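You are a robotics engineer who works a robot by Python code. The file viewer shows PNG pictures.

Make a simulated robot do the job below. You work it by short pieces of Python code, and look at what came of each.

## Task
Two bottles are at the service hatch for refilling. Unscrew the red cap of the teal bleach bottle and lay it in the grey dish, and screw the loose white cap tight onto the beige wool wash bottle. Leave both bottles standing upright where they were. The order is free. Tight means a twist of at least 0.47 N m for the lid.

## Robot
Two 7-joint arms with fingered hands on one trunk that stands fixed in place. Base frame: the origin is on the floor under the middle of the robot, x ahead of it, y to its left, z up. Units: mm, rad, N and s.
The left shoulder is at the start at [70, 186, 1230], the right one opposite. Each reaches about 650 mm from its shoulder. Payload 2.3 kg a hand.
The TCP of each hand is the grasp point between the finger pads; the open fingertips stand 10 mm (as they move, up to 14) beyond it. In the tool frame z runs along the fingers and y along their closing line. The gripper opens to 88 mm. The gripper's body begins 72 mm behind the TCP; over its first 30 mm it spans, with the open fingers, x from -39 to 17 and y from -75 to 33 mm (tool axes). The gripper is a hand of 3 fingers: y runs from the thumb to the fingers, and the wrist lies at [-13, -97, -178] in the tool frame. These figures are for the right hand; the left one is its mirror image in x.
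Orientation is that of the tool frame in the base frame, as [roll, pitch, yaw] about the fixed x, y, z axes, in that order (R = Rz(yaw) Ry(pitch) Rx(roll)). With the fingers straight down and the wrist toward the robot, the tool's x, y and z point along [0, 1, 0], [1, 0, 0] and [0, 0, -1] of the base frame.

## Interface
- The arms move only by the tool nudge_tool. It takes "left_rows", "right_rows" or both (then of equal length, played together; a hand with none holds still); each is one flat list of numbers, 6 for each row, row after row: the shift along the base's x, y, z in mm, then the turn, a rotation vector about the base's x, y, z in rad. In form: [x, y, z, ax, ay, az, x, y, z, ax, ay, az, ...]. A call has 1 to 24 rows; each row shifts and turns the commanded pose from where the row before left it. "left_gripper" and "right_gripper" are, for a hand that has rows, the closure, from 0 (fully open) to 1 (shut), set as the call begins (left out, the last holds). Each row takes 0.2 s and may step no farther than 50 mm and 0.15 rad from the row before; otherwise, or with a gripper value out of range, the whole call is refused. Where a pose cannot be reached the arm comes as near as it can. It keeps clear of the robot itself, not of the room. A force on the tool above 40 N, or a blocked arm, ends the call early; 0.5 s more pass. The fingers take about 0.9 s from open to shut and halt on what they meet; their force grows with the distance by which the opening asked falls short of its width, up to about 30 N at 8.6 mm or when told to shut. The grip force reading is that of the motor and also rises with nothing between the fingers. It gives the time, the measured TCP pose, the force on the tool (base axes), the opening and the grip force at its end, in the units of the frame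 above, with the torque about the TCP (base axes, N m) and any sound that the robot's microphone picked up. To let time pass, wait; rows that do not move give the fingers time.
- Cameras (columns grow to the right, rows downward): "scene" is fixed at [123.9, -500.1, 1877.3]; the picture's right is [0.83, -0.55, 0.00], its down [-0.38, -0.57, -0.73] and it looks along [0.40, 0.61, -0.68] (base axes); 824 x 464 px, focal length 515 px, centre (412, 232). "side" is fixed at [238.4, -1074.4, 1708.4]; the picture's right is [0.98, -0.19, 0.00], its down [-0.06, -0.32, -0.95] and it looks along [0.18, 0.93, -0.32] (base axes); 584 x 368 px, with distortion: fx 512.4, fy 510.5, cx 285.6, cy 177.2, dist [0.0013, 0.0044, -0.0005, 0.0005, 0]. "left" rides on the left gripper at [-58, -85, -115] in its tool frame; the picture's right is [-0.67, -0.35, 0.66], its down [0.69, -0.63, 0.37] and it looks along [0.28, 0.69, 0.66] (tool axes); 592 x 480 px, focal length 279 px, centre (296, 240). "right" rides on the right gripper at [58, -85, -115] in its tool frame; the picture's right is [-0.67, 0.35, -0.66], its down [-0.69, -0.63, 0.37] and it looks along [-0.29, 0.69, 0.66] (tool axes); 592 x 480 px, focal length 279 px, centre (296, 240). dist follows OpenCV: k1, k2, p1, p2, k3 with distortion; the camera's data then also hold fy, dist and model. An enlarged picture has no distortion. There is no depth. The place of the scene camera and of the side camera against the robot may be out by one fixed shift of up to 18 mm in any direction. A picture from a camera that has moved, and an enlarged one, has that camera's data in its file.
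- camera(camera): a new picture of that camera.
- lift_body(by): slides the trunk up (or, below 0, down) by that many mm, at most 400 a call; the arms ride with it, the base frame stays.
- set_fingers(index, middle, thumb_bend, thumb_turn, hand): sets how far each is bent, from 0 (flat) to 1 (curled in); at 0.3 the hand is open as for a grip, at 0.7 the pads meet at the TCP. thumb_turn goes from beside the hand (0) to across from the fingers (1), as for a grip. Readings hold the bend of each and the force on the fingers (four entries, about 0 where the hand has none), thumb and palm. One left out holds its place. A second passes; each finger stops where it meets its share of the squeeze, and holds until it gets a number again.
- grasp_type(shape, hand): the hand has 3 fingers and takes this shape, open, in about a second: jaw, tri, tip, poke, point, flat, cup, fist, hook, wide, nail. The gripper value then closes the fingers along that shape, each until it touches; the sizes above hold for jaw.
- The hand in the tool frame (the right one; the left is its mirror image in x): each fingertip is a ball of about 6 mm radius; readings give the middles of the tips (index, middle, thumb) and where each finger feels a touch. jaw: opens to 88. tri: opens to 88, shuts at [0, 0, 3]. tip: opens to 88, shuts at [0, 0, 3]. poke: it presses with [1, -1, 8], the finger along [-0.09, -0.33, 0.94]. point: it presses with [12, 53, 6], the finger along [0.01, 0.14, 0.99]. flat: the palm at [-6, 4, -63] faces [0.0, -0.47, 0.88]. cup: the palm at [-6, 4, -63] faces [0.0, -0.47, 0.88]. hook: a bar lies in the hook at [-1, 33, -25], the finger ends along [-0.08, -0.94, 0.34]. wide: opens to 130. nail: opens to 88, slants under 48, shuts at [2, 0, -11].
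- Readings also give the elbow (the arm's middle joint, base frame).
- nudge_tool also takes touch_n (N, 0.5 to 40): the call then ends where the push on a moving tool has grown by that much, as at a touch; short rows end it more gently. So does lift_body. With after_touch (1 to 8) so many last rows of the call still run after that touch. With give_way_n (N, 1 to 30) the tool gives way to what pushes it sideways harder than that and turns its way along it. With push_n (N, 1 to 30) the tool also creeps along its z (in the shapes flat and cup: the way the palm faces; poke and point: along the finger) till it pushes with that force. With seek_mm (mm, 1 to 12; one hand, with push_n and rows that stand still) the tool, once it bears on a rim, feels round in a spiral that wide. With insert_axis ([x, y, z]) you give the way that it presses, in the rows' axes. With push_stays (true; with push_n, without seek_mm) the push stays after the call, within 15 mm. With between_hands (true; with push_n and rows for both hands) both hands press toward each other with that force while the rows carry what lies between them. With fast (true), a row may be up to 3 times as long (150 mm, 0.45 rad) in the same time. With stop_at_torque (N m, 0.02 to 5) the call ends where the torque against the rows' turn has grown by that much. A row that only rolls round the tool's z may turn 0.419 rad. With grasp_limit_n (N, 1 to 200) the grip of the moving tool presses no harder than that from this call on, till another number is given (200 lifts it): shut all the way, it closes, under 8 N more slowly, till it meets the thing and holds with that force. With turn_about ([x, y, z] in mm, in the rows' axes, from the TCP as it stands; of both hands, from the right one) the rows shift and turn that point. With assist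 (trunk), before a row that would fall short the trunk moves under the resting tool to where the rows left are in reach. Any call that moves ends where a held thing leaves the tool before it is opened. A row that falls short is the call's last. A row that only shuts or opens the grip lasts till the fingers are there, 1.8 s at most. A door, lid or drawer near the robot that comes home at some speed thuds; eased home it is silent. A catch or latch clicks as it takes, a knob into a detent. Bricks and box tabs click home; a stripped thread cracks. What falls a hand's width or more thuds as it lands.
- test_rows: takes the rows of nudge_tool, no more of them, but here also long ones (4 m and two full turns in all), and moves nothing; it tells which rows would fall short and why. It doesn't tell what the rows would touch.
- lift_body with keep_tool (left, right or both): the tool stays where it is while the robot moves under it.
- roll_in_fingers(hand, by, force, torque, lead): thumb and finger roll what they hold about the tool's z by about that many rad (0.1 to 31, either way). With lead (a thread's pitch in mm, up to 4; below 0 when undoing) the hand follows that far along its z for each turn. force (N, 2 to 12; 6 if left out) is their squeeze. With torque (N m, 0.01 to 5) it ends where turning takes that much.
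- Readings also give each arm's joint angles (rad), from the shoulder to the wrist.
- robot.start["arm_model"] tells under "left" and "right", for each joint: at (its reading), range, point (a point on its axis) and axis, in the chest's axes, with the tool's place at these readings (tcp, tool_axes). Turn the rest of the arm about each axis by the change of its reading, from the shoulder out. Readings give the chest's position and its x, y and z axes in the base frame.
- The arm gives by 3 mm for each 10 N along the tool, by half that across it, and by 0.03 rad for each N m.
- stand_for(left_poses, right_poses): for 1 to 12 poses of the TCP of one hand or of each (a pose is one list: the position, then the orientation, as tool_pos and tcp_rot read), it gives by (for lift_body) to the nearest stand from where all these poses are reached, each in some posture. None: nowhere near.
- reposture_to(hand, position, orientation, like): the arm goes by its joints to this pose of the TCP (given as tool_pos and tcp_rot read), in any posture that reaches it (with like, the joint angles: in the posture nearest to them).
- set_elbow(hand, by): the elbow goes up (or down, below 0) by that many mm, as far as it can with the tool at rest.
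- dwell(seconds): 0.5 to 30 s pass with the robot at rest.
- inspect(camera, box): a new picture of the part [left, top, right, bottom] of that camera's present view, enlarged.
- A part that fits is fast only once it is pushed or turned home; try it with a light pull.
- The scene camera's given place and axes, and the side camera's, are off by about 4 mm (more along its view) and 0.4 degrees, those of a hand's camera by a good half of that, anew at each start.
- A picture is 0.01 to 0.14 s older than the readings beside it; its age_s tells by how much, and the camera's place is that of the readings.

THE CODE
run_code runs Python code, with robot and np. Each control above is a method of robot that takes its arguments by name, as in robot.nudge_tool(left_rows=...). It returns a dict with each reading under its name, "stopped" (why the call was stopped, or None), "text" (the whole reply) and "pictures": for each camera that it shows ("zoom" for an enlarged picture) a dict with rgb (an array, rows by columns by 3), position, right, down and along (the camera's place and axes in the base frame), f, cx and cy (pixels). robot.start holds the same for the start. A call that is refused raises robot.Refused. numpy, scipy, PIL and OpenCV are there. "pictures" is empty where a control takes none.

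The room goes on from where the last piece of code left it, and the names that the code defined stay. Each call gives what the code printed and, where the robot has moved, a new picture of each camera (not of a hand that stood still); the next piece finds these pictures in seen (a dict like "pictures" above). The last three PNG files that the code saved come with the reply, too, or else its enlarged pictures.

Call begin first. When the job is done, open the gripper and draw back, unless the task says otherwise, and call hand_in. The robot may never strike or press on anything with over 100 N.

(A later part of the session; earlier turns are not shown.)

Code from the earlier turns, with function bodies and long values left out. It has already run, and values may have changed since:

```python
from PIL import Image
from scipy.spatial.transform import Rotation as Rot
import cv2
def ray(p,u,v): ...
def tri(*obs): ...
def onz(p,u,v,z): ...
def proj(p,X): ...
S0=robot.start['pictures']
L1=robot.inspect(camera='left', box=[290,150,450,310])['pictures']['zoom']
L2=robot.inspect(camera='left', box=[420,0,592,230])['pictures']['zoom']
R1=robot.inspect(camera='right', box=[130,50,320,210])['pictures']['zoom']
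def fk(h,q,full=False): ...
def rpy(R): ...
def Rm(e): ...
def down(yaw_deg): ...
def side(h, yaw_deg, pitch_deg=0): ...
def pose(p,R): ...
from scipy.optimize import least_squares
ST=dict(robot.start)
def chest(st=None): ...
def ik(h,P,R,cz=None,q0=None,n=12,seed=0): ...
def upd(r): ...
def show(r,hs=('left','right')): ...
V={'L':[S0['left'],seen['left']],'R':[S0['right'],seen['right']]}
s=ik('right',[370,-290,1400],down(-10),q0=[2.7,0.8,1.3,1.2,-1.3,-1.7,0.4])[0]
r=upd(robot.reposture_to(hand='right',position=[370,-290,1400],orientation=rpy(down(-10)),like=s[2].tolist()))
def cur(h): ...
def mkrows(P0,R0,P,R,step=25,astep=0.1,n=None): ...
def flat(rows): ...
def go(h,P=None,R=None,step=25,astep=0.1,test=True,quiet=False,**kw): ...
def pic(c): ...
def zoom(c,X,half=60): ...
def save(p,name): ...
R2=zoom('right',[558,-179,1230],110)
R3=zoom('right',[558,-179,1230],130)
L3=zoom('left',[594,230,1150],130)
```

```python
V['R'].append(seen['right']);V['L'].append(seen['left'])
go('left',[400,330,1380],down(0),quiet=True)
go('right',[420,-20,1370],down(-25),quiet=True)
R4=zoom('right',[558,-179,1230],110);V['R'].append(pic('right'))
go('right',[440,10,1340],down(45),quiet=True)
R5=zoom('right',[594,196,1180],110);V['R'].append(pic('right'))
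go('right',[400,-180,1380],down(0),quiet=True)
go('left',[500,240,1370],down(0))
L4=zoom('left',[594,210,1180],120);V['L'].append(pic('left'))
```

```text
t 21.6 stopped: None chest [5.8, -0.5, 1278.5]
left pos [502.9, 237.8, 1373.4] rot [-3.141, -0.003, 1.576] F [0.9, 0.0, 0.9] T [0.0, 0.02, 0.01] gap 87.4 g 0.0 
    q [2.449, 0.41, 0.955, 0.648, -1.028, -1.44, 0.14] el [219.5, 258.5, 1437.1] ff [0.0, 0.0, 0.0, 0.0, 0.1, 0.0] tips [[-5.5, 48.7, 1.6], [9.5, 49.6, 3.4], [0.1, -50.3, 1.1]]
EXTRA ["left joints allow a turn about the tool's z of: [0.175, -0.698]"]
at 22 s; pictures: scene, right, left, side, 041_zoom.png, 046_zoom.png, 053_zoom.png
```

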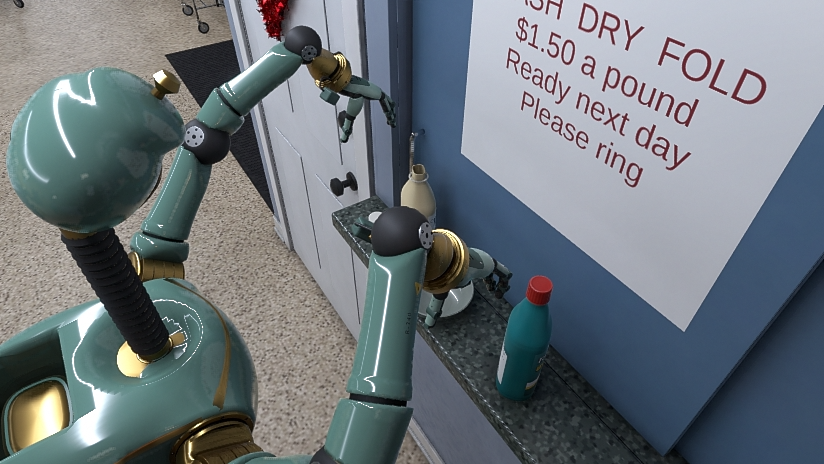

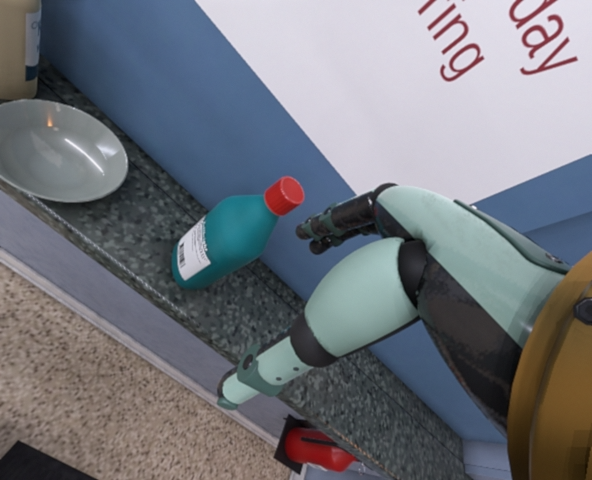

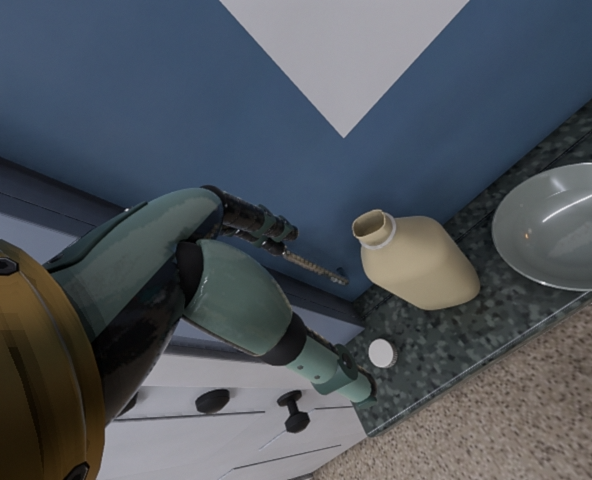

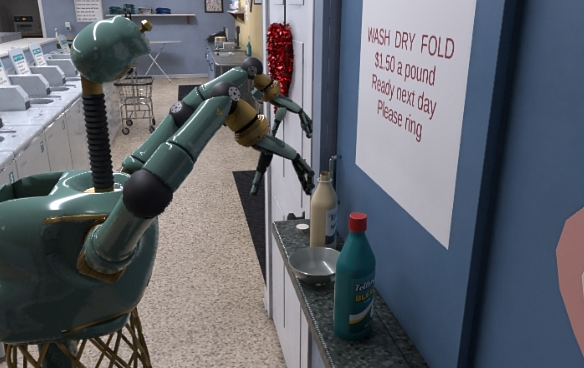

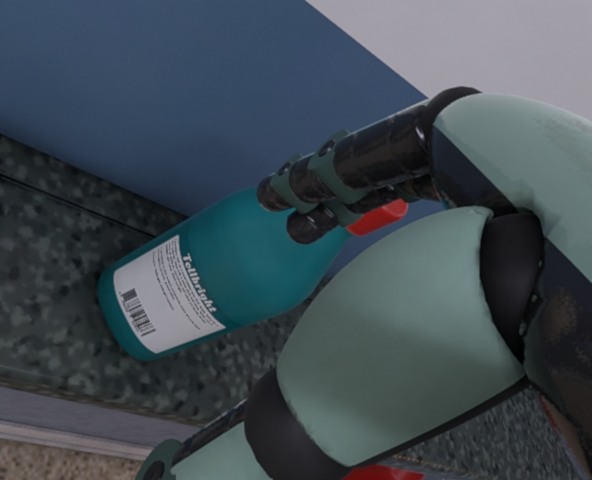

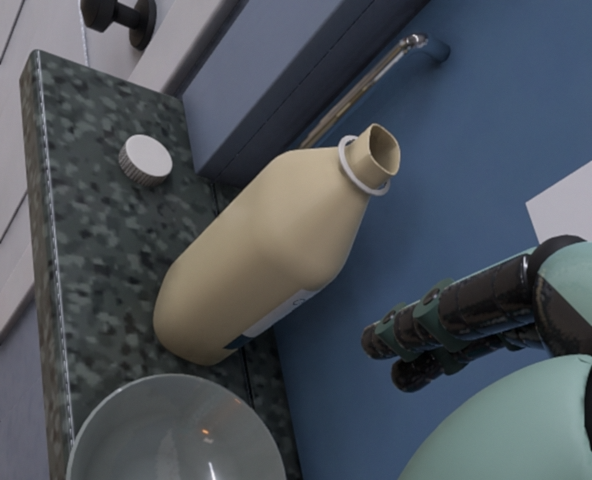

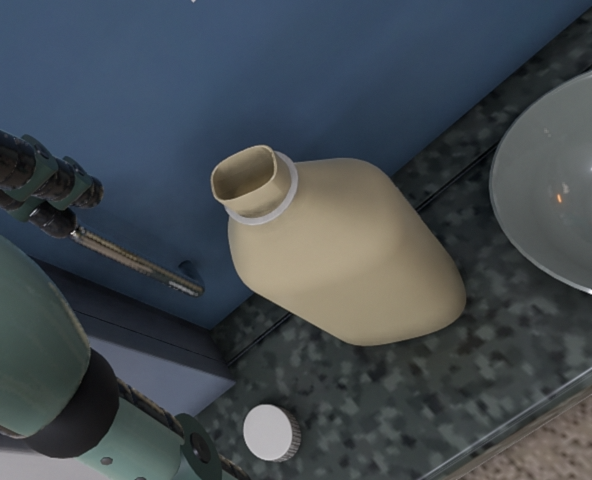

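```python
V['R'].append(seen['right'])
print('whitecap',tri((L1,262,402),(L3,280,406),(L4,267,432),(R5,149,156)))
print('neck',tri((L1,211,65),(L3,246,99),(L4,244,174),(R5,385,150)))
print('jamb foot',tri((L1,229,358),(L3,251,369),(L4,236,383),(R5,197,173)))
print('poster',tri((L2,36,244),(R5,526,203),(V['L'][2],327,47),(V['L'][3],344,137)))
def hsv(p): return cv2.cvtColor(np.asarray(p['rgb']).astype('uint8'),cv2.COLOR_RGB2HSV).astype(int)
def comp(mask,uv):
    m=cv2.morphologyEx(mask.astype('uint8'),cv2.MORPH_OPEN,np.ones((3,3),'uint8'))
    n,lab,st,cen=cv2.connectedComponentsWithStats(m)
    k=lab[int(round(uv[1])),int(round(uv[0]))]
    if k==0:
        ys,xs=np.nonzero(lab);j=np.argmin((xs-uv[0])**2+(ys-uv[1])**2);k=lab[ys[j],xs[j]]
    return (lab==k).astype('uint8')
def redmask(p):
    H=hsv(p);return ((H[...,0]<8)|(H[...,0]>170))&(H[...,1]>90)&(H[...,2]>50)
def tealmask(p):
    H=hsv(p);return (H[...,0]>84)&(H[...,0]<99)&(H[...,1]>120)
def beigemask(p):
    H=hsv(p);return (H[...,0]>10)&(H[...,0]<28)&(H[...,1]>45)&(H[...,2]>70)
def projN(p,X):
    d=np.asarray(X,float)-np.array(p['position']);z=d@np.array(p['along'])
    return np.c_[p['cx']+p['f']*(d@np.array(p['right']))/z, p['cy']+p.get('fy',p['f'])*(d@np.array(p['down']))/z]
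ANG=np.linspace(0,2*np.pi,48,endpoint=False);DIR=np.c_[np.cos(ANG),np.sin(ANG)]
def support(mask):
    ys,xs=np.nonzero(mask);return (np.c_[xs+.5,ys+.5]@DIR.T).max(0)+0.3
TH=np.linspace(0,2*np.pi,72,endpoint=False)
def ring(x,y,z,r): return np.c_[x+r*np.cos(TH),y+r*np.sin(TH),np.full_like(TH,z)]
def cyl(x,y,zt,r,h): return np.r_[ring(x,y,zt,r-1),ring(x,y,zt-1,r),ring(x,y,zt-h,r)]
def fitsup(views,model,x0):
    def f(x):
        X=model(*x);o=[]
        for p,s in views:
            dist=np.linalg.norm(X.mean(0)-np.array(p['position']))
            o.append(((projN(p,X)@DIR.T).max(0)-s)*dist/p['f'])
        return np.concatenate(o)
    s=least_squares(f,x0,loss='soft_l1');return np.round(s.x,1),np.round(np.sqrt((s.fun.reshape(len(views),-1)**2).mean(1)),2)
vs=[(p,support(comp(redmask(p),proj(p,[558,-179,1295])))) for p in (R1,R2,V['R'][-1],V['R'][1])]
print('red cap',fitsup(vs,cyl,[558,-179,1306,19,28]))
def whitemask(p):
    H=hsv(p);return (H[...,1]<40)&(H[...,2]>95)
vs=[(p,support(comp(whitemask(p),proj(p,[564,334,1054])))) for p in (L1,L3,L4,R5)]
print('white cap',fitsup(vs,cyl,[564,334,1054,18,16]))
```

```text
whitecap (array([ 554.2,  331.5, 1066. ]), [0.7, 2.3, 1.8, 1.7])
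neck (array([ 584.6,  198.4, 1275.5]), [0.7, 2.1, 0.7, 2.2])
jamb foot (array([ 603.1,  335.7, 1057.4]), [0.3, 1.8, 0.9, 1.5])
poster (array([ 655.8,  157.8, 1312.3]), [1.0, 1.6, 1.7, 0.9])
red cap (array([ 553.6, -170.9, 1315.3,   16.9,   28.5]), array([0.64, 0.35, 0.69, 1.88]))
white cap (array([ 553.9,  331.2, 1069.9,   19.8,    5.8]), array([1.73, 1.86, 1.32, 1.45]))
at 22 s; pictures: none, as the robot has not moved
```

```python
def sring(x,y,z,a,b,yaw,n):
    c,s=np.cos(TH),np.sin(TH)
    u=a*np.sign(c)*abs(c)**(2/n);v=b*np.sign(s)*abs(s)**(2/n);w=np.radians(yaw)
    return np.c_[x+u*np.cos(w)-v*np.sin(w),y+u*np.sin(w)+v*np.cos(w),np.full_like(TH,z)]
def teal(x,y,z0,z1,r): return np.r_[ring(x,y,z0,r-3),ring(x,y,z0+4,r),ring(x,y,z1,r),ring(x,y,z1+12,r-2.5),ring(x,y,1287,14)]
vs=[(p,support(comp(tealmask(p),proj(p,[554,-171,1230])))) for p in (R1,R2,R3,V['R'][-1])]
ft=fitsup(vs,teal,[554,-171,1045,1210,38]);print('teal',ft)
def beige(x,y,z0,z1,zt,a,b,yaw,n): return np.r_[sring(x,y,z0,a-3,b-3,yaw,n),sring(x,y,z0+4,a,b,yaw,n),sring(x,y,z1,a,b,yaw,n),sring(x,y,z1+10,a*.95,b*.95,yaw,n),sring(x,y,zt,17,17*b/a,yaw,n)]
def bm(p):
    m=beigemask(p);return comp(m,proj(p,[585,198,1180]))|comp(m,proj(p,[585,198,1266]))
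vs=[(p,support(bm(p))) for p in (L1,L3,L4,R5)]
fb=fitsup(vs,beige,[585,198,1045,1200,1275,48,30,70,3]);print('beige',fb)
def overlay(p,Xs,col=(255,255,0)):
    im=np.asarray(p['rgb']).astype('uint8').copy()
    for X in Xs:
        for u,v in projN(p,X): 
            if abs(u)<5000 and abs(v)<5000: cv2.circle(im,(int(round(u-.5)),int(round(v-.5))),0,col,-1)
    return im
ims=[overlay(p,[beige(*fb[0]),cyl(554,331.4,1066,17.5,16)]) for p in (L1,L3,L4,R5)]
save(np.vstack([np.hstack(ims[:2]),np.hstack(ims[2:])]),'fitb')
ims=[overlay(p,[teal(*ft[0]),cyl(553.6,-170.9,1315.3,16.9,28.5)]) for p in (R1,R2,R3,R4)]
save(np.vstack([np.hstack(ims[:2]),np.hstack(ims[2:])]),'fitt')
```

```text
teal (array([ 537.7, -171.9, 1069.1, 1236. ,   35.1]), array([4.74, 3.8 , 7.02, 5.29]))
beige (array([ 584.2,  199.5, 1054.7, 1196.5, 1274.2,   46.2,   34.6,   63.1,
          3. ]), array([0.79, 1.38, 0.74, 4.32]))
at 22 s; pictures: fitb.png, fitt.png
```

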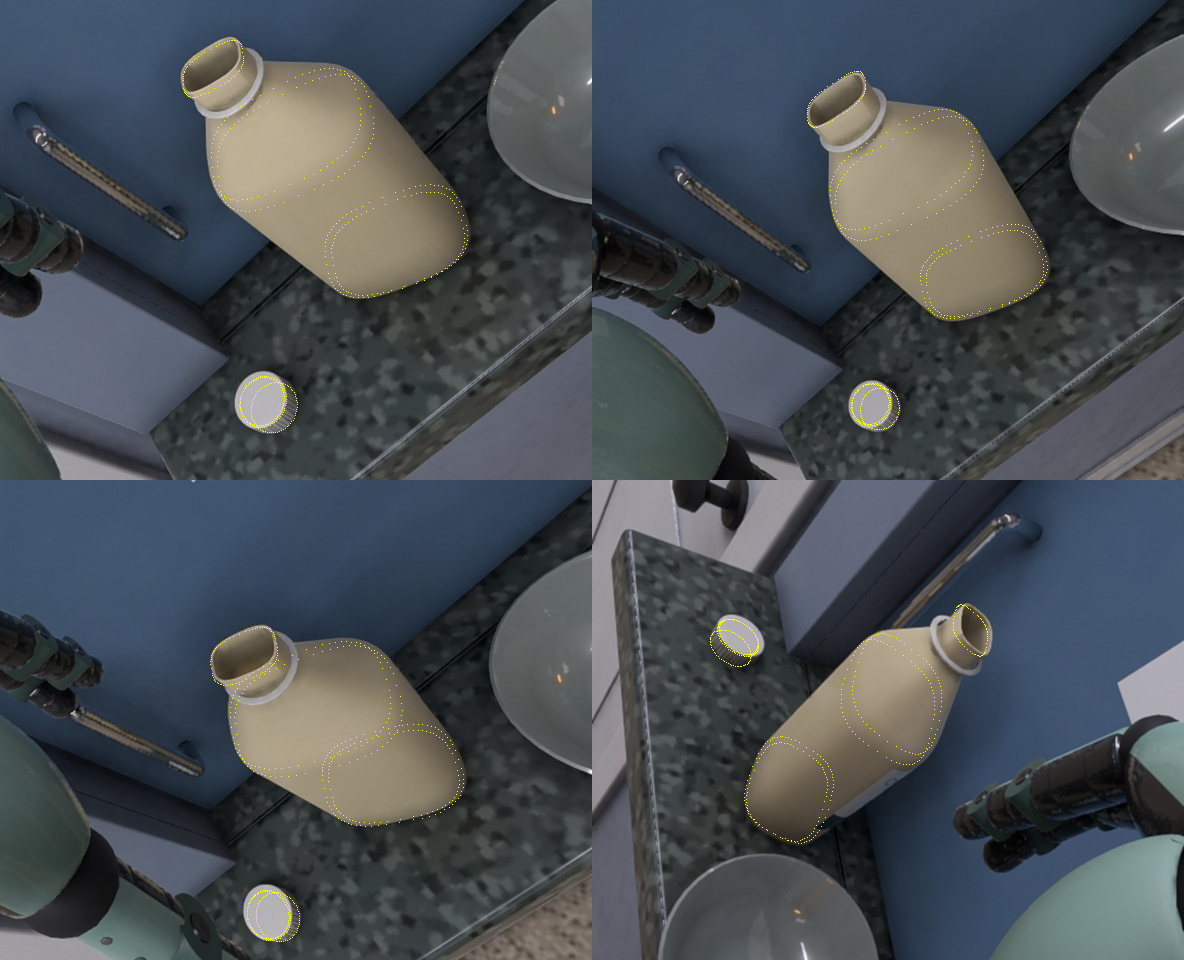

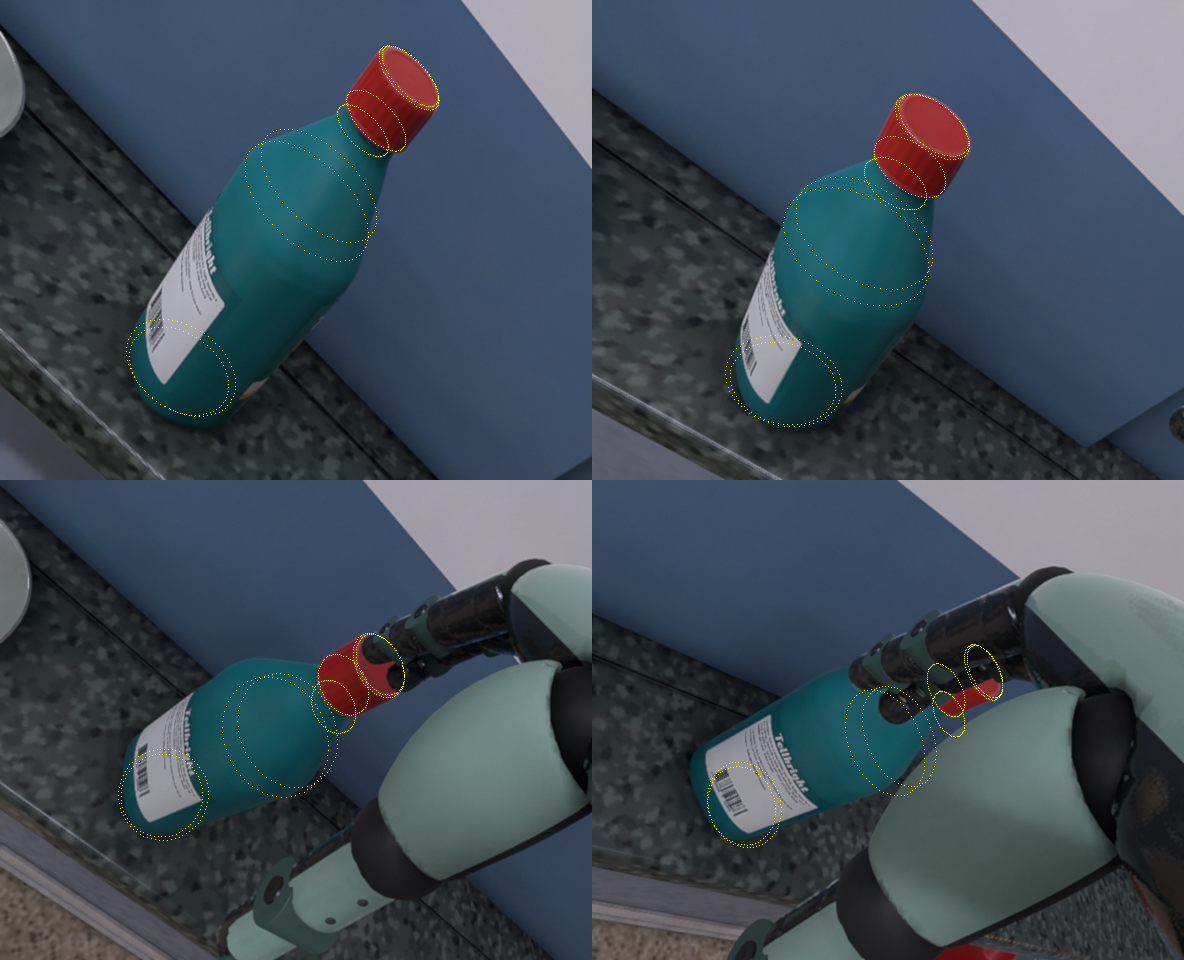

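```python
def teal(x,y,z0,z1,r): return np.r_[ring(x,y,z0,r-3),ring(x,y,z0+4,r),ring(x,y,z1,r),ring(x,y,z1+12,r-2.5),cyl(x,y,1315.3,16.9,28.5)]
def tm(p): return comp(tealmask(p),proj(p,[554,-171,1230]))|comp(redmask(p),proj(p,[554,-171,1295]))
vs=[(p,support(tm(p))) for p in (R1,R2,V['R'][-1])]
ft=fitsup(vs,teal,[554,-171,1050,1210,40]);print('teal',ft)
ims=[overlay(p,[teal(*ft[0])]) for p in (R1,R2,R3,R4)]
save(np.vstack([np.hstack(ims[:2]),np.hstack(ims[2:])]),'fitt')
print('corner',tri((S0['left'],351,343),(V['L'][1],362,344),(V['L'][3],368,436),(R5,38,52)))
for p,u,v in [(R5,73,440),(R5,50,200),(R2,190,478),(R2,2,378),(L4,420,478),(L4,590,366),(R1,165,478),(R1,2,328)]: print('edge',onz(p,u,v,1050))
# dish rim
def fitrim(obs,x0):
    def f(x):
        o=[]
        for p,pts in obs:
            for u,v in pts:
                q=onz(p,u,v,x[2]);o_,d=ray(p,u,v);q=o_+d*(x[2]-o_[2])/d[2];o.append(np.hypot(q[0]-x[0],q[1]-x[1])-x[3])
        return o
    s=least_squares(f,x0);return np.round(s.x,1),np.round(s.fun,1)
print(fitrim([(L2,[(262,390),(350,456),(496,346),(400,282),(300,325),(440,428)]),(R5,[(168,374),(67,470),(286,474),(100,400),(240,402)]),(L4,[(489,190),(530,108),(530,263)])],[530,50,1095,75]))
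```

```text
teal (array([ 553.2, -171.8, 1046.2, 1222.4,   39.4]), array([1.63, 1.92, 1.73]))
corner (array([ 479. ,  416.3, 1052.6]), [3.3, 0.4, 1.8, 1.8])
edge [ 481.    97.9 1050. ]
edge [ 480.3  280.9 1050. ]
edge [ 484.6 -208.2 1050. ]
edge [ 482.   -91.3 1050. ]
edge [ 483.5  263.3 1050. ]
edge [ 484.4  144.2 1050. ]
edge [ 481.5 -213.3 1050. ]
edge [ 482.3  -91.1 1050. ]
(array([ 531.9,   52.4, 1099.2,   74. ]), array([ 0.5, -0.4, -0.1,  1.3, -1.8, -1.6,  0.3,  0.1,  1.1,  1.5, -2.1,
        0.7, -0.2,  0.8]))
at 22 s; pictures: fitt.png
```

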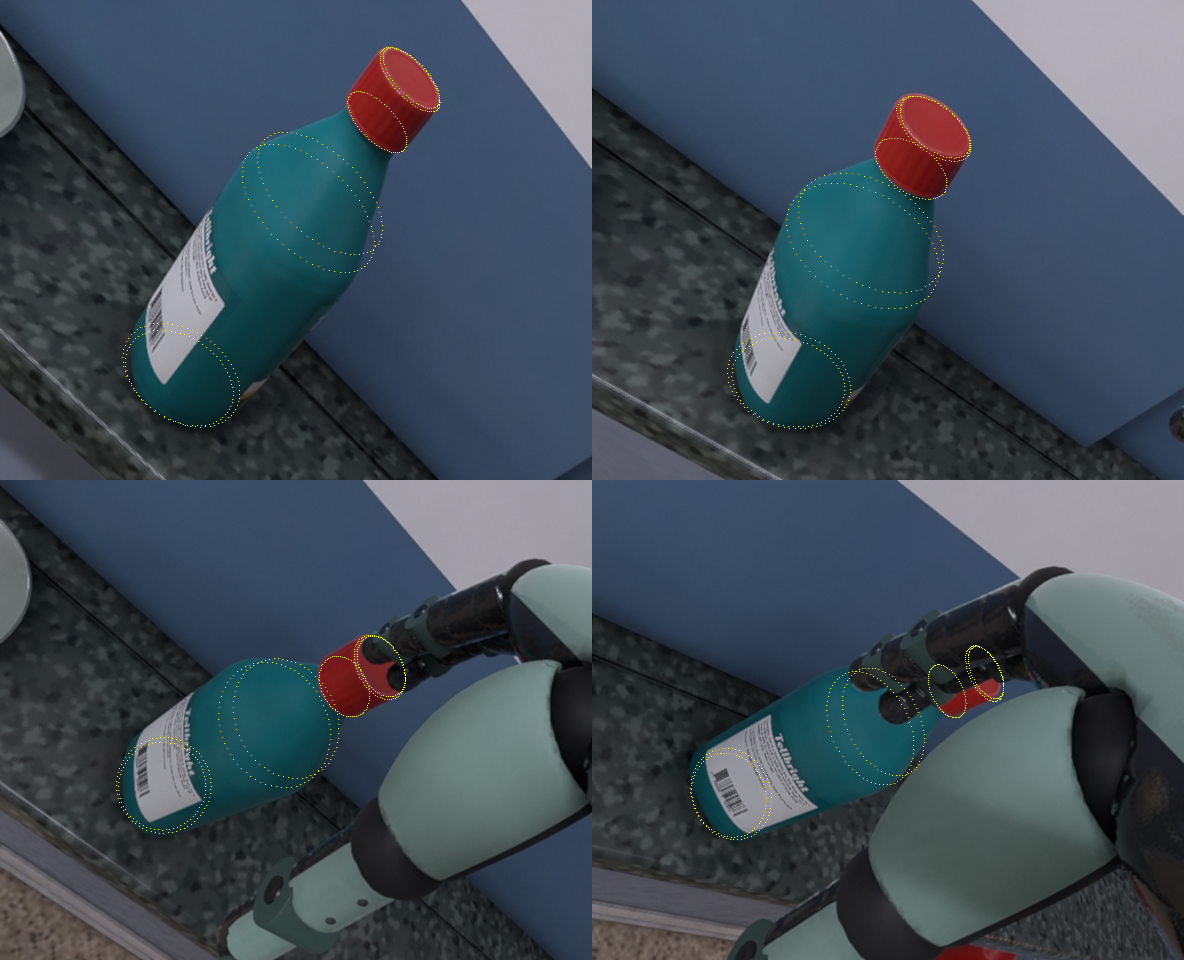

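```python
def teal(x,y,z0,z1,a,b,yaw,n): return np.r_[sring(x,y,z0,a-3,b-3,yaw,n),sring(x,y,z0+4,a,b,yaw,n),sring(x,y,z1,a,b,yaw,n),sring(x,y,z1+12,a*.93,b*.93,yaw,n),cyl(x,y,1315.3,16.9,28.5)]
def tm(p):
    m=comp(tealmask(p),proj(p,[554,-171,1230]))|comp(redmask(p),proj(p,[554,-171,1295]));return m
vs=[(p,support(tm(p))) for p in (R1,R2,V['R'][-1],R3)]
best=None
for yaw in (0,45,90,135):
    ft=fitsup(vs,teal,[554,-171,1050,1205,45,36,yaw,2.5]);print('teal',ft)
    if best is None or ft[1].sum()<best[1].sum(): best=ft
ft=best
ims=[overlay(p,[teal(*ft[0])]) for p in (R1,R2,R3,R4)]
save(np.vstack([np.hstack(ims[:2]),np.hstack(ims[2:])]),'fitt')
```

```text
teal (array([ 552.7, -170.8, 1049.1, 1215.1,   34.5,   41.3,  -47.7,    2.7]), array([0.67, 0.9 , 0.63, 2.27]))
teal (array([ 552.7, -170.8, 1049.1, 1215.1,   41.3,   34.5,   42.3,    2.7]), array([0.67, 0.9 , 0.63, 2.27]))
teal (array([ 552.7, -170.8, 1049.1, 1215.1,   41.3,   34.5,   42.3,    2.7]), array([0.67, 0.9 , 0.63, 2.27]))
teal (array([ 552.7, -170.8, 1049.1, 1215.1,   34.5,   41.3,  132.3,    2.7]), array([0.67, 0.9 , 0.63, 2.27]))
at 22 s; pictures: fitt.png
```

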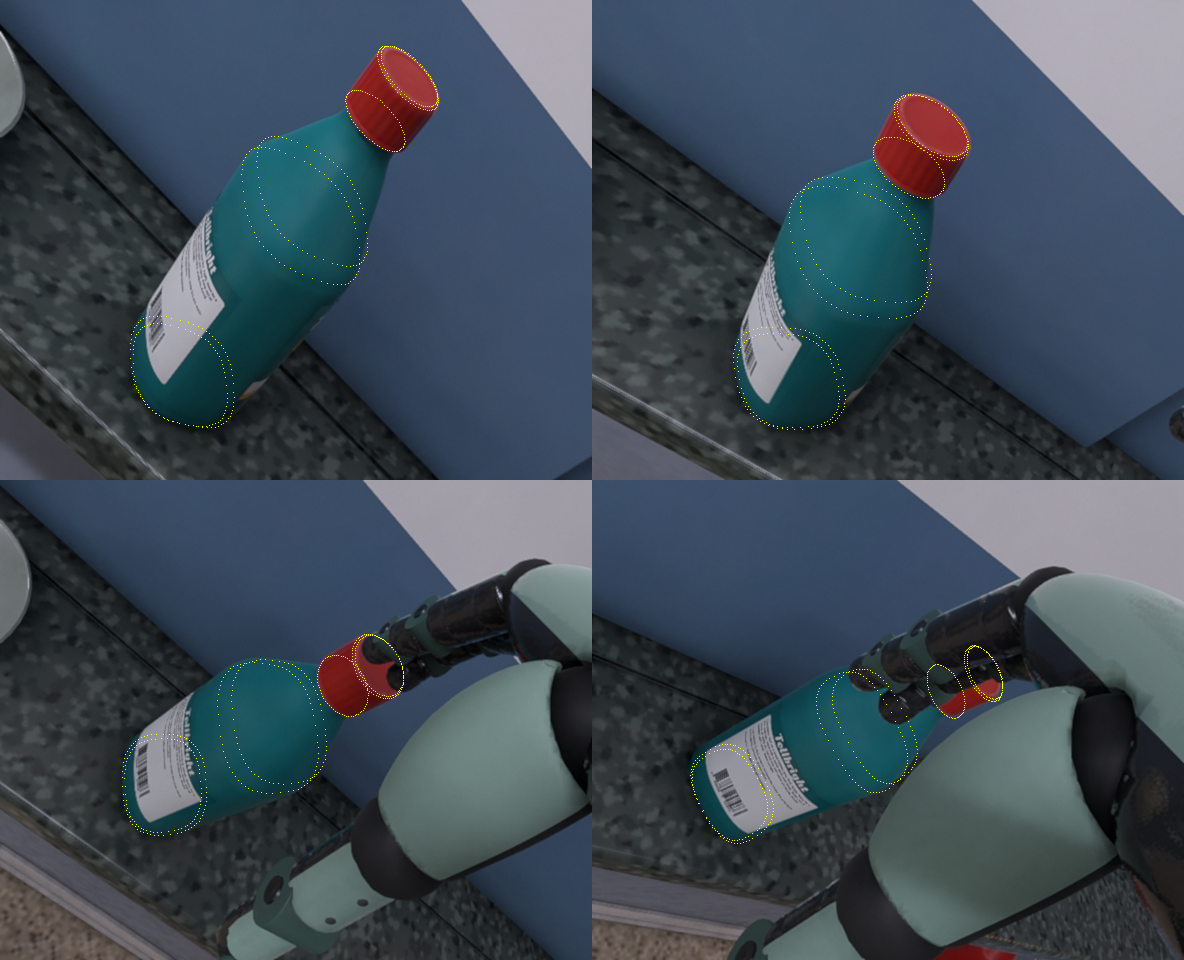

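```python
TEAL0=ft[0].copy();BEIGE0=fb[0].copy()
for yaw in (-48,-55,-62):
    for P in ([553,-171,1180],[545,-160,1180],[527,-160,1180]):
        print(yaw,P,ik('left',P,side('left',yaw),q0=[1.22,-0.2,1.46,0.8,-0.53,0.71,0.39])[0])
go('left',[400,200,1330],down(0),quiet=True)
go('left',[460,-10,1230],side('left',-55))
```

```text
-48 [553, -171, 1180] (np.float64(0.0), np.float64(0.03), array([ 1.23, -0.37,  1.53,  0.8 , -0.4 ,  1.01,  0.19]), array([ 266.,   81., 1208.]), array([ 362., -104., 1167.]))
-48 [545, -160, 1180] (np.float64(0.0), np.float64(0.13), array([ 1.23, -0.28,  1.53,  0.97, -0.38,  1.09,  0.16]), array([ 273.,  101., 1204.]), array([ 354.,  -93., 1167.]))
-48 [527, -160, 1180] (np.float64(0.0), np.float64(0.16), array([ 1.21, -0.24,  1.52,  1.11, -0.38,  1.19,  0.13]), array([ 275.,  108., 1200.]), array([ 336.,  -93., 1167.]))
-55 [553, -171, 1180] (np.float64(0.0), np.float64(0.14), array([ 1.26, -0.26,  1.5 ,  0.92, -0.39,  0.9 ,  0.22]), array([ 277.,  105., 1209.]), array([ 372.,  -81., 1167.]))
-55 [545, -160, 1180] (np.float64(0.0), np.float64(0.23), array([ 1.26, -0.18,  1.5 ,  1.07, -0.38,  0.97,  0.2 ]), array([ 282.,  122., 1207.]), array([ 364.,  -70., 1167.]))
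-55 [527, -160, 1180] (np.float64(0.0), np.float64(0.26), array([ 1.24, -0.14,  1.49,  1.2 , -0.38,  1.07,  0.16]), array([ 283.,  130., 1204.]), array([ 346.,  -70., 1167.]))
-62 [553, -171, 1180] (np.float64(0.0), np.float64(0.23), array([ 1.28, -0.17,  1.48,  0.97, -0.42,  0.76,  0.28]), array([ 284.,  123., 1213.]), array([ 384.,  -59., 1167.]))
-62 [545, -160, 1180] (np.float64(0.0), np.float64(0.3), array([ 1.29, -0.1 ,  1.47,  1.11, -0.41,  0.82,  0.26]), array([ 288.,  140., 1212.]), array([ 376.,  -48., 1167.]))
-62 [527, -160, 1180] (np.float64(0.0), np.float64(0.34), array([ 1.28, -0.06,  1.46,  1.24, -0.39,  0.92,  0.22]), array([ 289.,  148., 1210.]), array([ 358.,  -48., 1167.]))
TEST: left hand would fall short: row 14, 15, 16, 17 (row 14: joint 5 at its end (1 is at the shoulder); short by 6.0 mm and 0.035 rad; another posture of the arm reaches the last pose; with assist the robot looks for a place from which the rows are in reach)
left fingertips at the last pose, as now bent (base frame): [[502.0, 17.0, 1234.0], [503.0, 17.0, 1220.0], [420.0, -39.0, 1229.0]]
Traceback (most recent call last):
  File "code13", line 7, in <module>
    go('left',[460,-10,1230],side('left',-55))
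    ~~^^^^^^^^^^^^^^^^^^^^^^^^^^^^^^^^^^^^^^^^
  File "code7", line 17, in go
    print('TEST:',t);raise RuntimeError('not in reach')
                     ^^^^^^^^^^^^^^^^^^^^^^^^^^^^^^^^^^
RuntimeError: not in reach
at 24 s; pictures: scene, left, side
```

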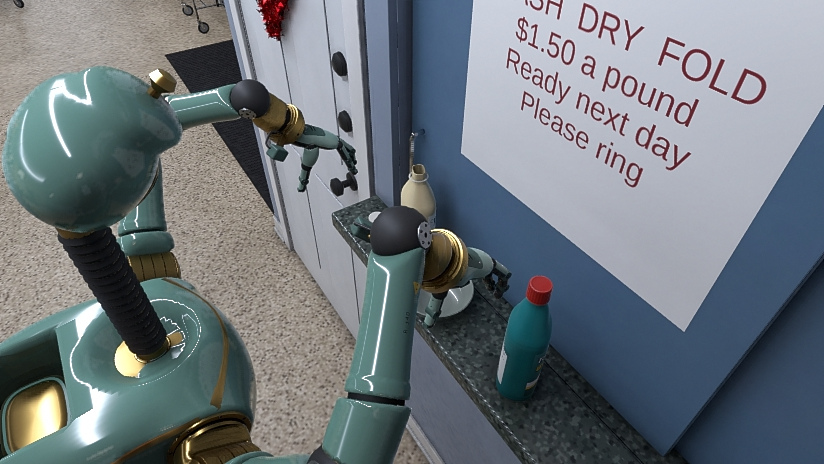

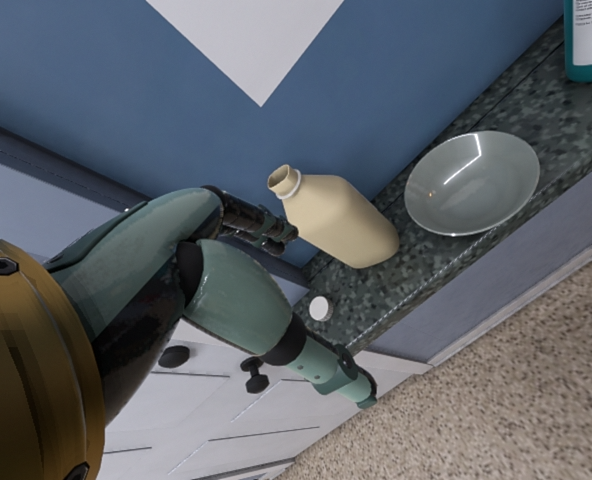

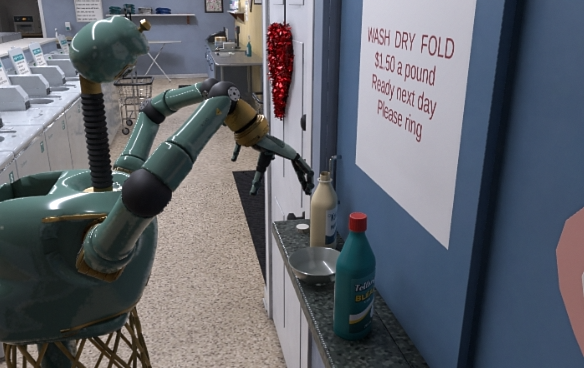

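```python
def jpath(h,q1,n=10):
    q0=np.array(ST[h+'_joint angles']);c,C=chest()
    for t in np.linspace(0,1,n+1):
        P,R,pts=fk(h,q0+(np.array(q1)-q0)*t,True);P=C@P+c;R=C@R
        print(round(t,2),'tcp',np.round(P),'fing',np.round(P+R@[0,62,9]),'thumb',np.round(P+R@[0,-57,9]),'wrist',np.round(C@pts[5]+c),'el',np.round(C@pts[3]+c))
print(ST['left_joint angles'])
for P,yaw in (([390,30,1290],-60),([400,0,1300],-70)):
    s=ik('left',P,side('left',yaw),q0=[1.5,0.5,1.46,1.6,-0.4,0.7,0.2])[0];print(s);jpath('left',s[2])
```

```text
[2.782, 0.834, 0.988, 1.723, -1.223, -1.375, 0.747]
(np.float64(25.6), np.float64(0.0), array([ 0.76,  0.61,  2.4 ,  2.51,  0.08,  1.21, -0.72]), array([ 219.,  304., 1147.]), array([ 245.,  135., 1274.]))
0.0 tcp [ 394.  203. 1330.] fing [ 456.  203. 1321.] thumb [ 337.  203. 1320.] wrist [ 296.  216. 1507.] el [ 143.  342. 1431.]
0.1 tcp [ 391.  115. 1301.] fing [ 449.   90. 1293.] thumb [ 338.  135. 1291.] wrist [ 313.  187. 1473.] el [ 172.  337. 1419.]
0.2 tcp [ 367.   35. 1288.] fing [ 414.   -6. 1287.] thumb [ 322.   68. 1272.] wrist [ 321.  162. 1439.] el [ 199.  333. 1401.]
0.3 tcp [ 335.  -27. 1295.] fing [ 372.  -76. 1307.] thumb [ 297.    9. 1271.] wrist [ 321.  142. 1407.] el [ 222.  328. 1378.]
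0.4 tcp [ 307.  -68. 1321.] fing [ 339. -115. 1346.] thumb [ 273.  -36. 1287.] wrist [ 316.  127. 1378.] el [ 241.  324. 1350.]
0.5 tcp [ 296.  -86. 1355.] fing [ 330. -125. 1391.] thumb [ 260.  -65. 1315.] wrist [ 307.  117. 1353.] el [ 254.  320. 1318.]
0.6 tcp [ 306.  -84. 1384.] fing [ 347. -110. 1425.] thumb [ 264.  -76. 1345.] wrist [ 296.  112. 1332.] el [ 261.  316. 1284.]
0.7 tcp [ 333.  -67. 1397.] fing [ 382.  -78. 1434.] thumb [ 286.  -73. 1364.] wrist [ 284.  112. 1315.] el [ 261.  313. 1248.]
0.8 tcp [ 368.  -40. 1385.] fing [ 425.  -38. 1413.] thumb [ 318.  -58. 1362.] wrist [ 271.  116. 1299.] el [ 254.  310. 1213.]
0.9 tcp [ 399.   -9. 1346.] fing [ 459.    4. 1361.] thumb [ 350.  -37. 1335.] wrist [ 258.  124. 1286.] el [ 240.  307. 1179.]
1.0 tcp [ 414.   23. 1286.] fing [ 473.   44. 1287.] thumb [ 368.  -12. 1286.] wrist [ 245.  135. 1273.] el [ 219.  304. 1148.]
(np.float64(0.0), np.float64(0.02), array([1.73, 0.87, 1.46, 2.49, 0.02, 1.04, 0.09]), array([ 235.,  346., 1301.]), array([ 248.,  134., 1287.]))
0.0 tcp [ 394.  203. 1330.] fing [ 456.  203. 1321.] thumb [ 337.  203. 1320.] wrist [ 296.  216. 1507.] el [ 143.  342. 1431.]
0.1 tcp [ 394.  137. 1309.] fing [ 454.  121. 1301.] thumb [ 339.  150. 1299.] wrist [ 307.  202. 1480.] el [ 158.  343. 1423.]
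0.2 tcp [ 383.   77. 1299.] fing [ 438.   48. 1296.] thumb [ 330.   97. 1286.] wrist [ 313.  189. 1453.] el [ 171.  343. 1414.]
0.3 tcp [ 366.   26. 1301.] fing [ 417.  -10. 1304.] thumb [ 316.   50. 1283.] wrist [ 315.  177. 1426.] el [ 184.  343. 1403.]
0.4 tcp [ 350.  -12. 1313.] fing [ 399.  -50. 1323.] thumb [ 302.   11. 1291.] wrist [ 314.  167. 1401.] el [ 196.  343. 1391.]
0.5 tcp [ 341.  -37. 1329.] fing [ 390.  -72. 1346.] thumb [ 292.  -19. 1305.] wrist [ 309.  158. 1377.] el [ 206.  344. 1378.]
0.6 tcp [ 342.  -48. 1345.] fing [ 394.  -77. 1365.] thumb [ 291.  -38. 1321.] wrist [ 301.  150. 1355.] el [ 215.  344. 1364.]
0.7 tcp [ 353.  -48. 1354.] fing [ 409.  -68. 1374.] thumb [ 299.  -47. 1333.] wrist [ 291.  144. 1334.] el [ 222.  345. 1349.]
0.8 tcp [ 370.  -39. 1350.] fing [ 430.  -48. 1366.] thumb [ 315.  -48. 1335.] wrist [ 278.  139. 1316.] el [ 228.  345. 1334.]
0.9 tcp [ 388.  -22. 1333.] fing [ 450.  -20. 1341.] thumb [ 334.  -41. 1325.] wrist [ 264.  136. 1301.] el [ 232.  345. 1318.]
1.0 tcp [4.010e+02 1.000e+00 1.302e+03] fing [ 463.   14. 1302.] thumb [ 351.  -27. 1301.] wrist [ 249.  134. 1288.] el [ 235.  346. 1302.]
at 24 s; pictures: none, as the robot has not moved
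```

```python
go('right',[390,-340,1380],down(-10),quiet=True)
P=[430,-40,1280];s=ik('left',P,side('left',-62),q0=[1.6,0.6,1.46,2.0,-0.1,0.9,0.1])[0];print(s);jpath('left',s[2],5)
r=upd(robot.reposture_to(hand='left',position=P,orientation=rpy(side('left',-62)),like=s[2].tolist()));show(r)
```

```text
(np.float64(0.0), np.float64(0.2), array([ 1.61,  0.55,  1.48,  2.31, -0.05,  1.33,  0.08]), array([ 279.,  283., 1284.]), array([ 261.,   72., 1267.]))
0.0 tcp [ 395.  201. 1330.] fing [ 457.  201. 1321.] thumb [ 338.  201. 1321.] wrist [ 297.  214. 1508.] el [ 143.  340. 1432.]
0.2 tcp [ 395.   60. 1302.] fing [ 450.   30. 1301.] thumb [ 343.   81. 1287.] wrist [ 321.  173. 1453.] el [ 180.  329. 1421.]
0.4 tcp [ 368.  -44. 1316.] fing [ 416.  -82. 1330.] thumb [ 321.  -22. 1290.] wrist [ 327.  138. 1396.] el [ 215.  318. 1399.]
0.6 tcp [ 365.  -88. 1347.] fing [ 417. -114. 1372.] thumb [ 315.  -81. 1320.] wrist [ 316.  108. 1344.] el [ 244.  307. 1368.]
0.8 tcp [ 400.  -80. 1345.] fing [ 459.  -83. 1363.] thumb [ 346.  -95. 1329.] wrist [ 293.   87. 1300.] el [ 266.  295. 1330.]
1.0 tcp [ 431.  -38. 1283.] fing [ 490.  -17. 1283.] thumb [ 385.  -73. 1283.] wrist [ 262.   72. 1269.] el [ 279.  284. 1286.]
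t 29.6 stopped: None chest [5.9, -1.7, 1278.2]
left pos [429.3, -40.1, 1280.8] rot [1.58, 1.567, 0.501] F [0.5, 0.2, -0.6] T [0.0, 0.04, -0.04] gap 87.7 g 0.2 
    q [1.756, 0.52, 1.342, 2.328, -0.024, 1.358, 0.209] el [275.7, 281.5, 1312.1] ff [0.0, 0.1, 0.0, 0.0, 0.0, 0.0] tips [[-5.5, 48.7, 1.6], [9.5, 49.6, 3.4], [0.1, -50.3, 1.1]]
right pos [390.5, -341.1, 1379.9] rot [-3.14, 0.001, 1.394] F [-0.4, 0.5, 0.1] T [-0.02, 0.0, 0.02] gap 87.5 g 0.2 
    q [2.724, 0.96, 1.173, 1.239, -1.415, -1.719, 0.363] el [138.0, -361.7, 1410.4] ff [0.1, 0.1, 0.0, 0.0, 0.0, 0.0] tips [[4.8, 48.8, 1.8], [-9.2, 50.2, 3.5], [0.0, -50.5, 0.2]]
at 30 s; pictures: scene, right, left, side
```

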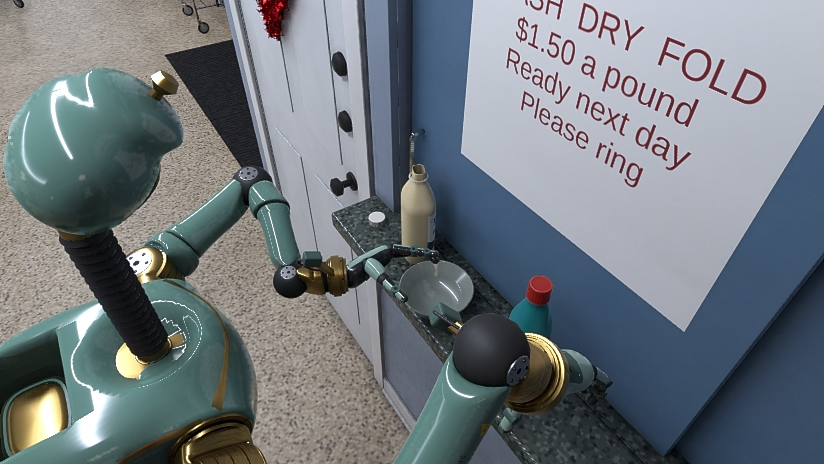

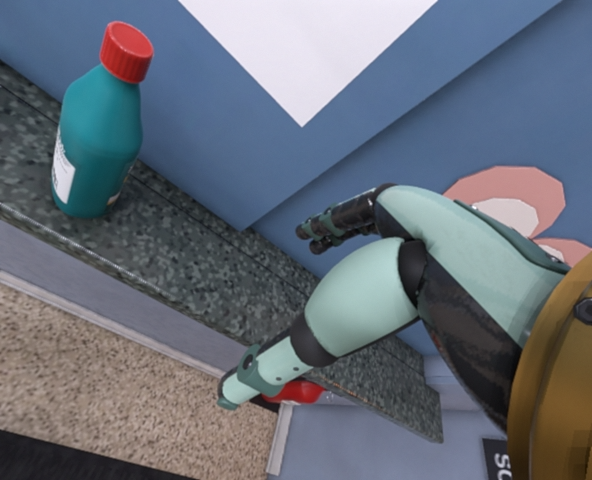

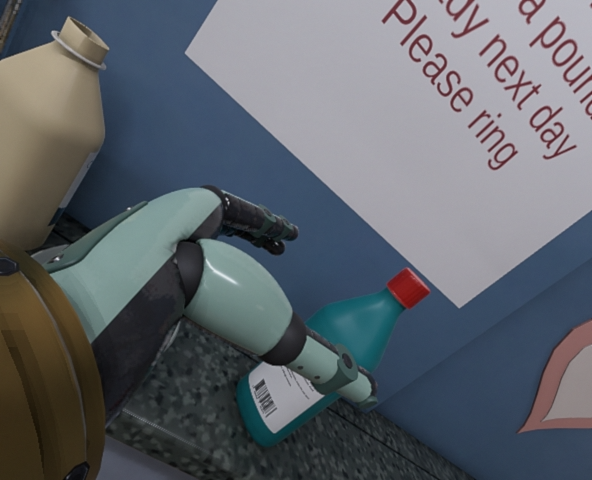

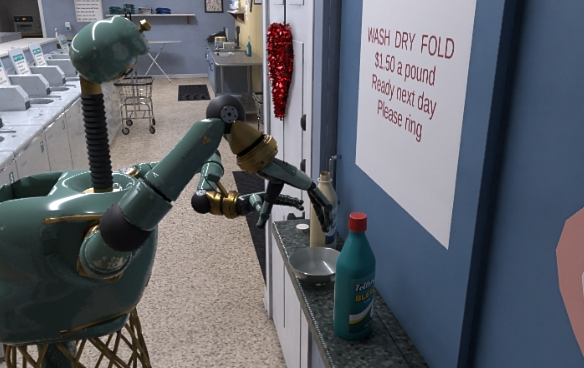

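```python
R6=seen['right'];R6z=zoom('right',[553,-171,1200],110)
r=upd(robot.grasp_type(shape='wide',hand='left'));show(r,('left',))
Rg=side('left',-53)
go('left',np.array([553,-171,1180])-100*Rg[:,2],Rg)
L5=zoom('left',[553,-171,1190],130)
vs=[(p,support(tm(p))) for p in (R1,R2,V['R'][-1],R6z)]
ft=fitsup(vs,teal,TEAL0);print(ft)
ims=[overlay(p,[teal(*ft[0])]) for p in (R6z,L5)]
save(np.hstack(ims),'fitt')
```

```text
t 30.5 stopped: None chest [5.8, -1.7, 1278.2]
left pos [429.3, -40.1, 1280.9] rot [1.58, 1.567, 0.501] F [-0.5, 0.3, -0.8] T [0.02, 0.0, 0.01] gap 127.1 g 0.0 
    q [1.756, 0.52, 1.342, 2.328, -0.024, 1.358, 0.211] el [275.7, 281.5, 1312.1] ff [0.0, 0.0, 0.0, 0.0, 0.0, 0.0] tips [[-4.5, 68.8, -10.8], [9.2, 68.4, -8.7], [1.4, -69.4, -12.5]]
t 32.2 stopped: None chest [5.7, -4.2, 1276.7]
left pos [493.6, -91.7, 1178.6] rot [-0.35, 1.566, -1.282] F [0.2, -0.1, -0.2] T [0.02, 0.01, 0.01] gap 129.6 g 0.1 
    q [1.445, 0.14, 1.225, 1.737, -0.267, 1.379, 0.346] el [296.9, 196.7, 1240.9] ff [0.0, 0.0, 0.0, 0.0, 0.0, 0.1] tips [[-4.6, 69.8, -13.1], [8.8, 70.7, -11.3], [-0.1, -71.4, -13.6]]
EXTRA ["left joints allow a turn about the tool's z of: [3.84, -4.538]"]
(array([ 553.3, -171.1, 1047.6, 1212.9,   34.3,   41. ,  -47.7,    2.7]), array([0.59, 0.75, 0.83, 0.56]))
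at 32 s; pictures: scene, left, side, fitt.png
```

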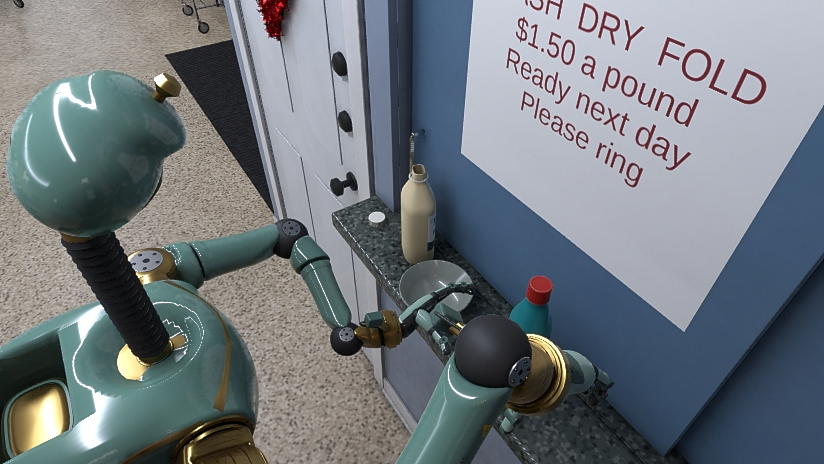

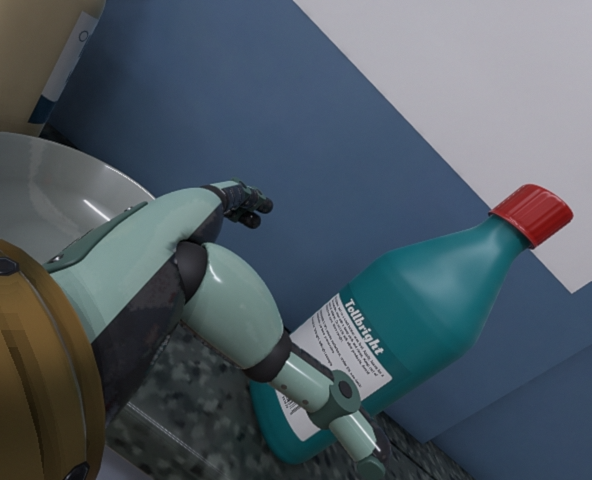

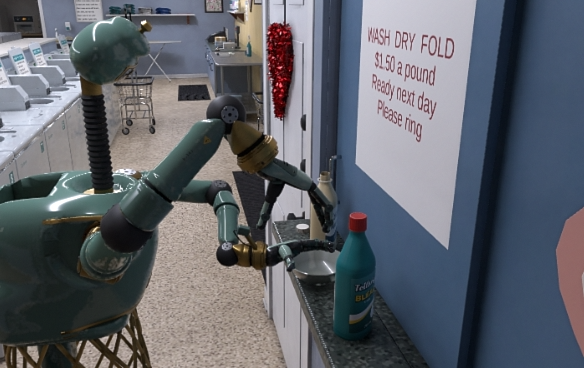

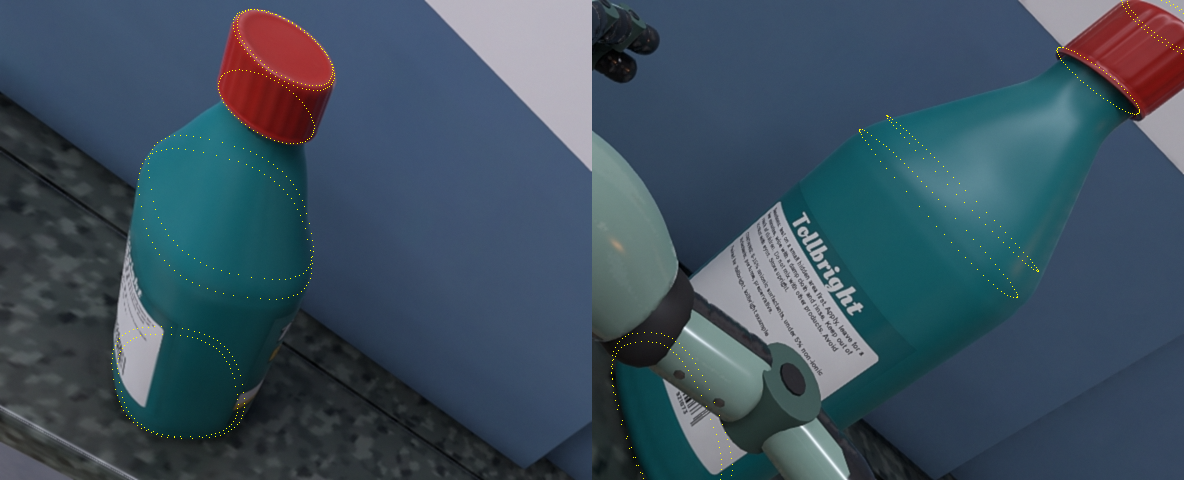

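```python
Rg=side('left',-52)
r=go('left',np.array([552,-172,1175])+2*Rg[:,2],Rg,step=10,touch_n=4)
if not r['stopped']:
    r=upd(robot.nudge_tool(left_rows=[0]*6*3,left_gripper=0.2));show(r,('left',))
```

```text
t 37.4 stopped: None chest [5.5, -4.6, 1276.8]
left pos [553.2, -172.9, 1175.3] rot [-1.759, 1.567, -2.666] F [-0.2, -0.1, -0.7] T [-0.01, -0.01, -0.01] gap 129.6 g 0.0 
    q [1.381, -0.309, 1.26, 0.915, -0.194, 1.023, 0.372] el [274.9, 97.9, 1231.9] ff [0.0, 0.0, 0.0, 0.1, 0.0, 0.0] tips [[-4.6, 69.8, -13.1], [8.8, 70.7, -11.3], [-0.1, -71.4, -13.6]]
EXTRA ["left joints allow a turn about the tool's z of: [0.524, -1.92]"]
t 39.1 stopped: None chest [5.5, -4.6, 1276.8]
left pos [553.1, -172.9, 1175.3] rot [-1.759, 1.567, -2.666] F [-0.6, 0.8, -0.8] T [0.02, -0.02, 0.03] gap 101.3 g 0.0 
    q [1.381, -0.309, 1.26, 0.915, -0.194, 1.023, 0.372] el [274.9, 97.9, 1231.9] ff [0.1, 0.1, 0.1, 0.0, 0.1, 0.1] tips [[-4.8, 57.1, -1.9], [9.0, 58.1, -0.6], [-0.8, -58.2, -2.6]]
EXTRA ["left joints allow a turn about the tool's z of: [0.524, -1.92]"]
at 39 s; pictures: scene, left, side
```

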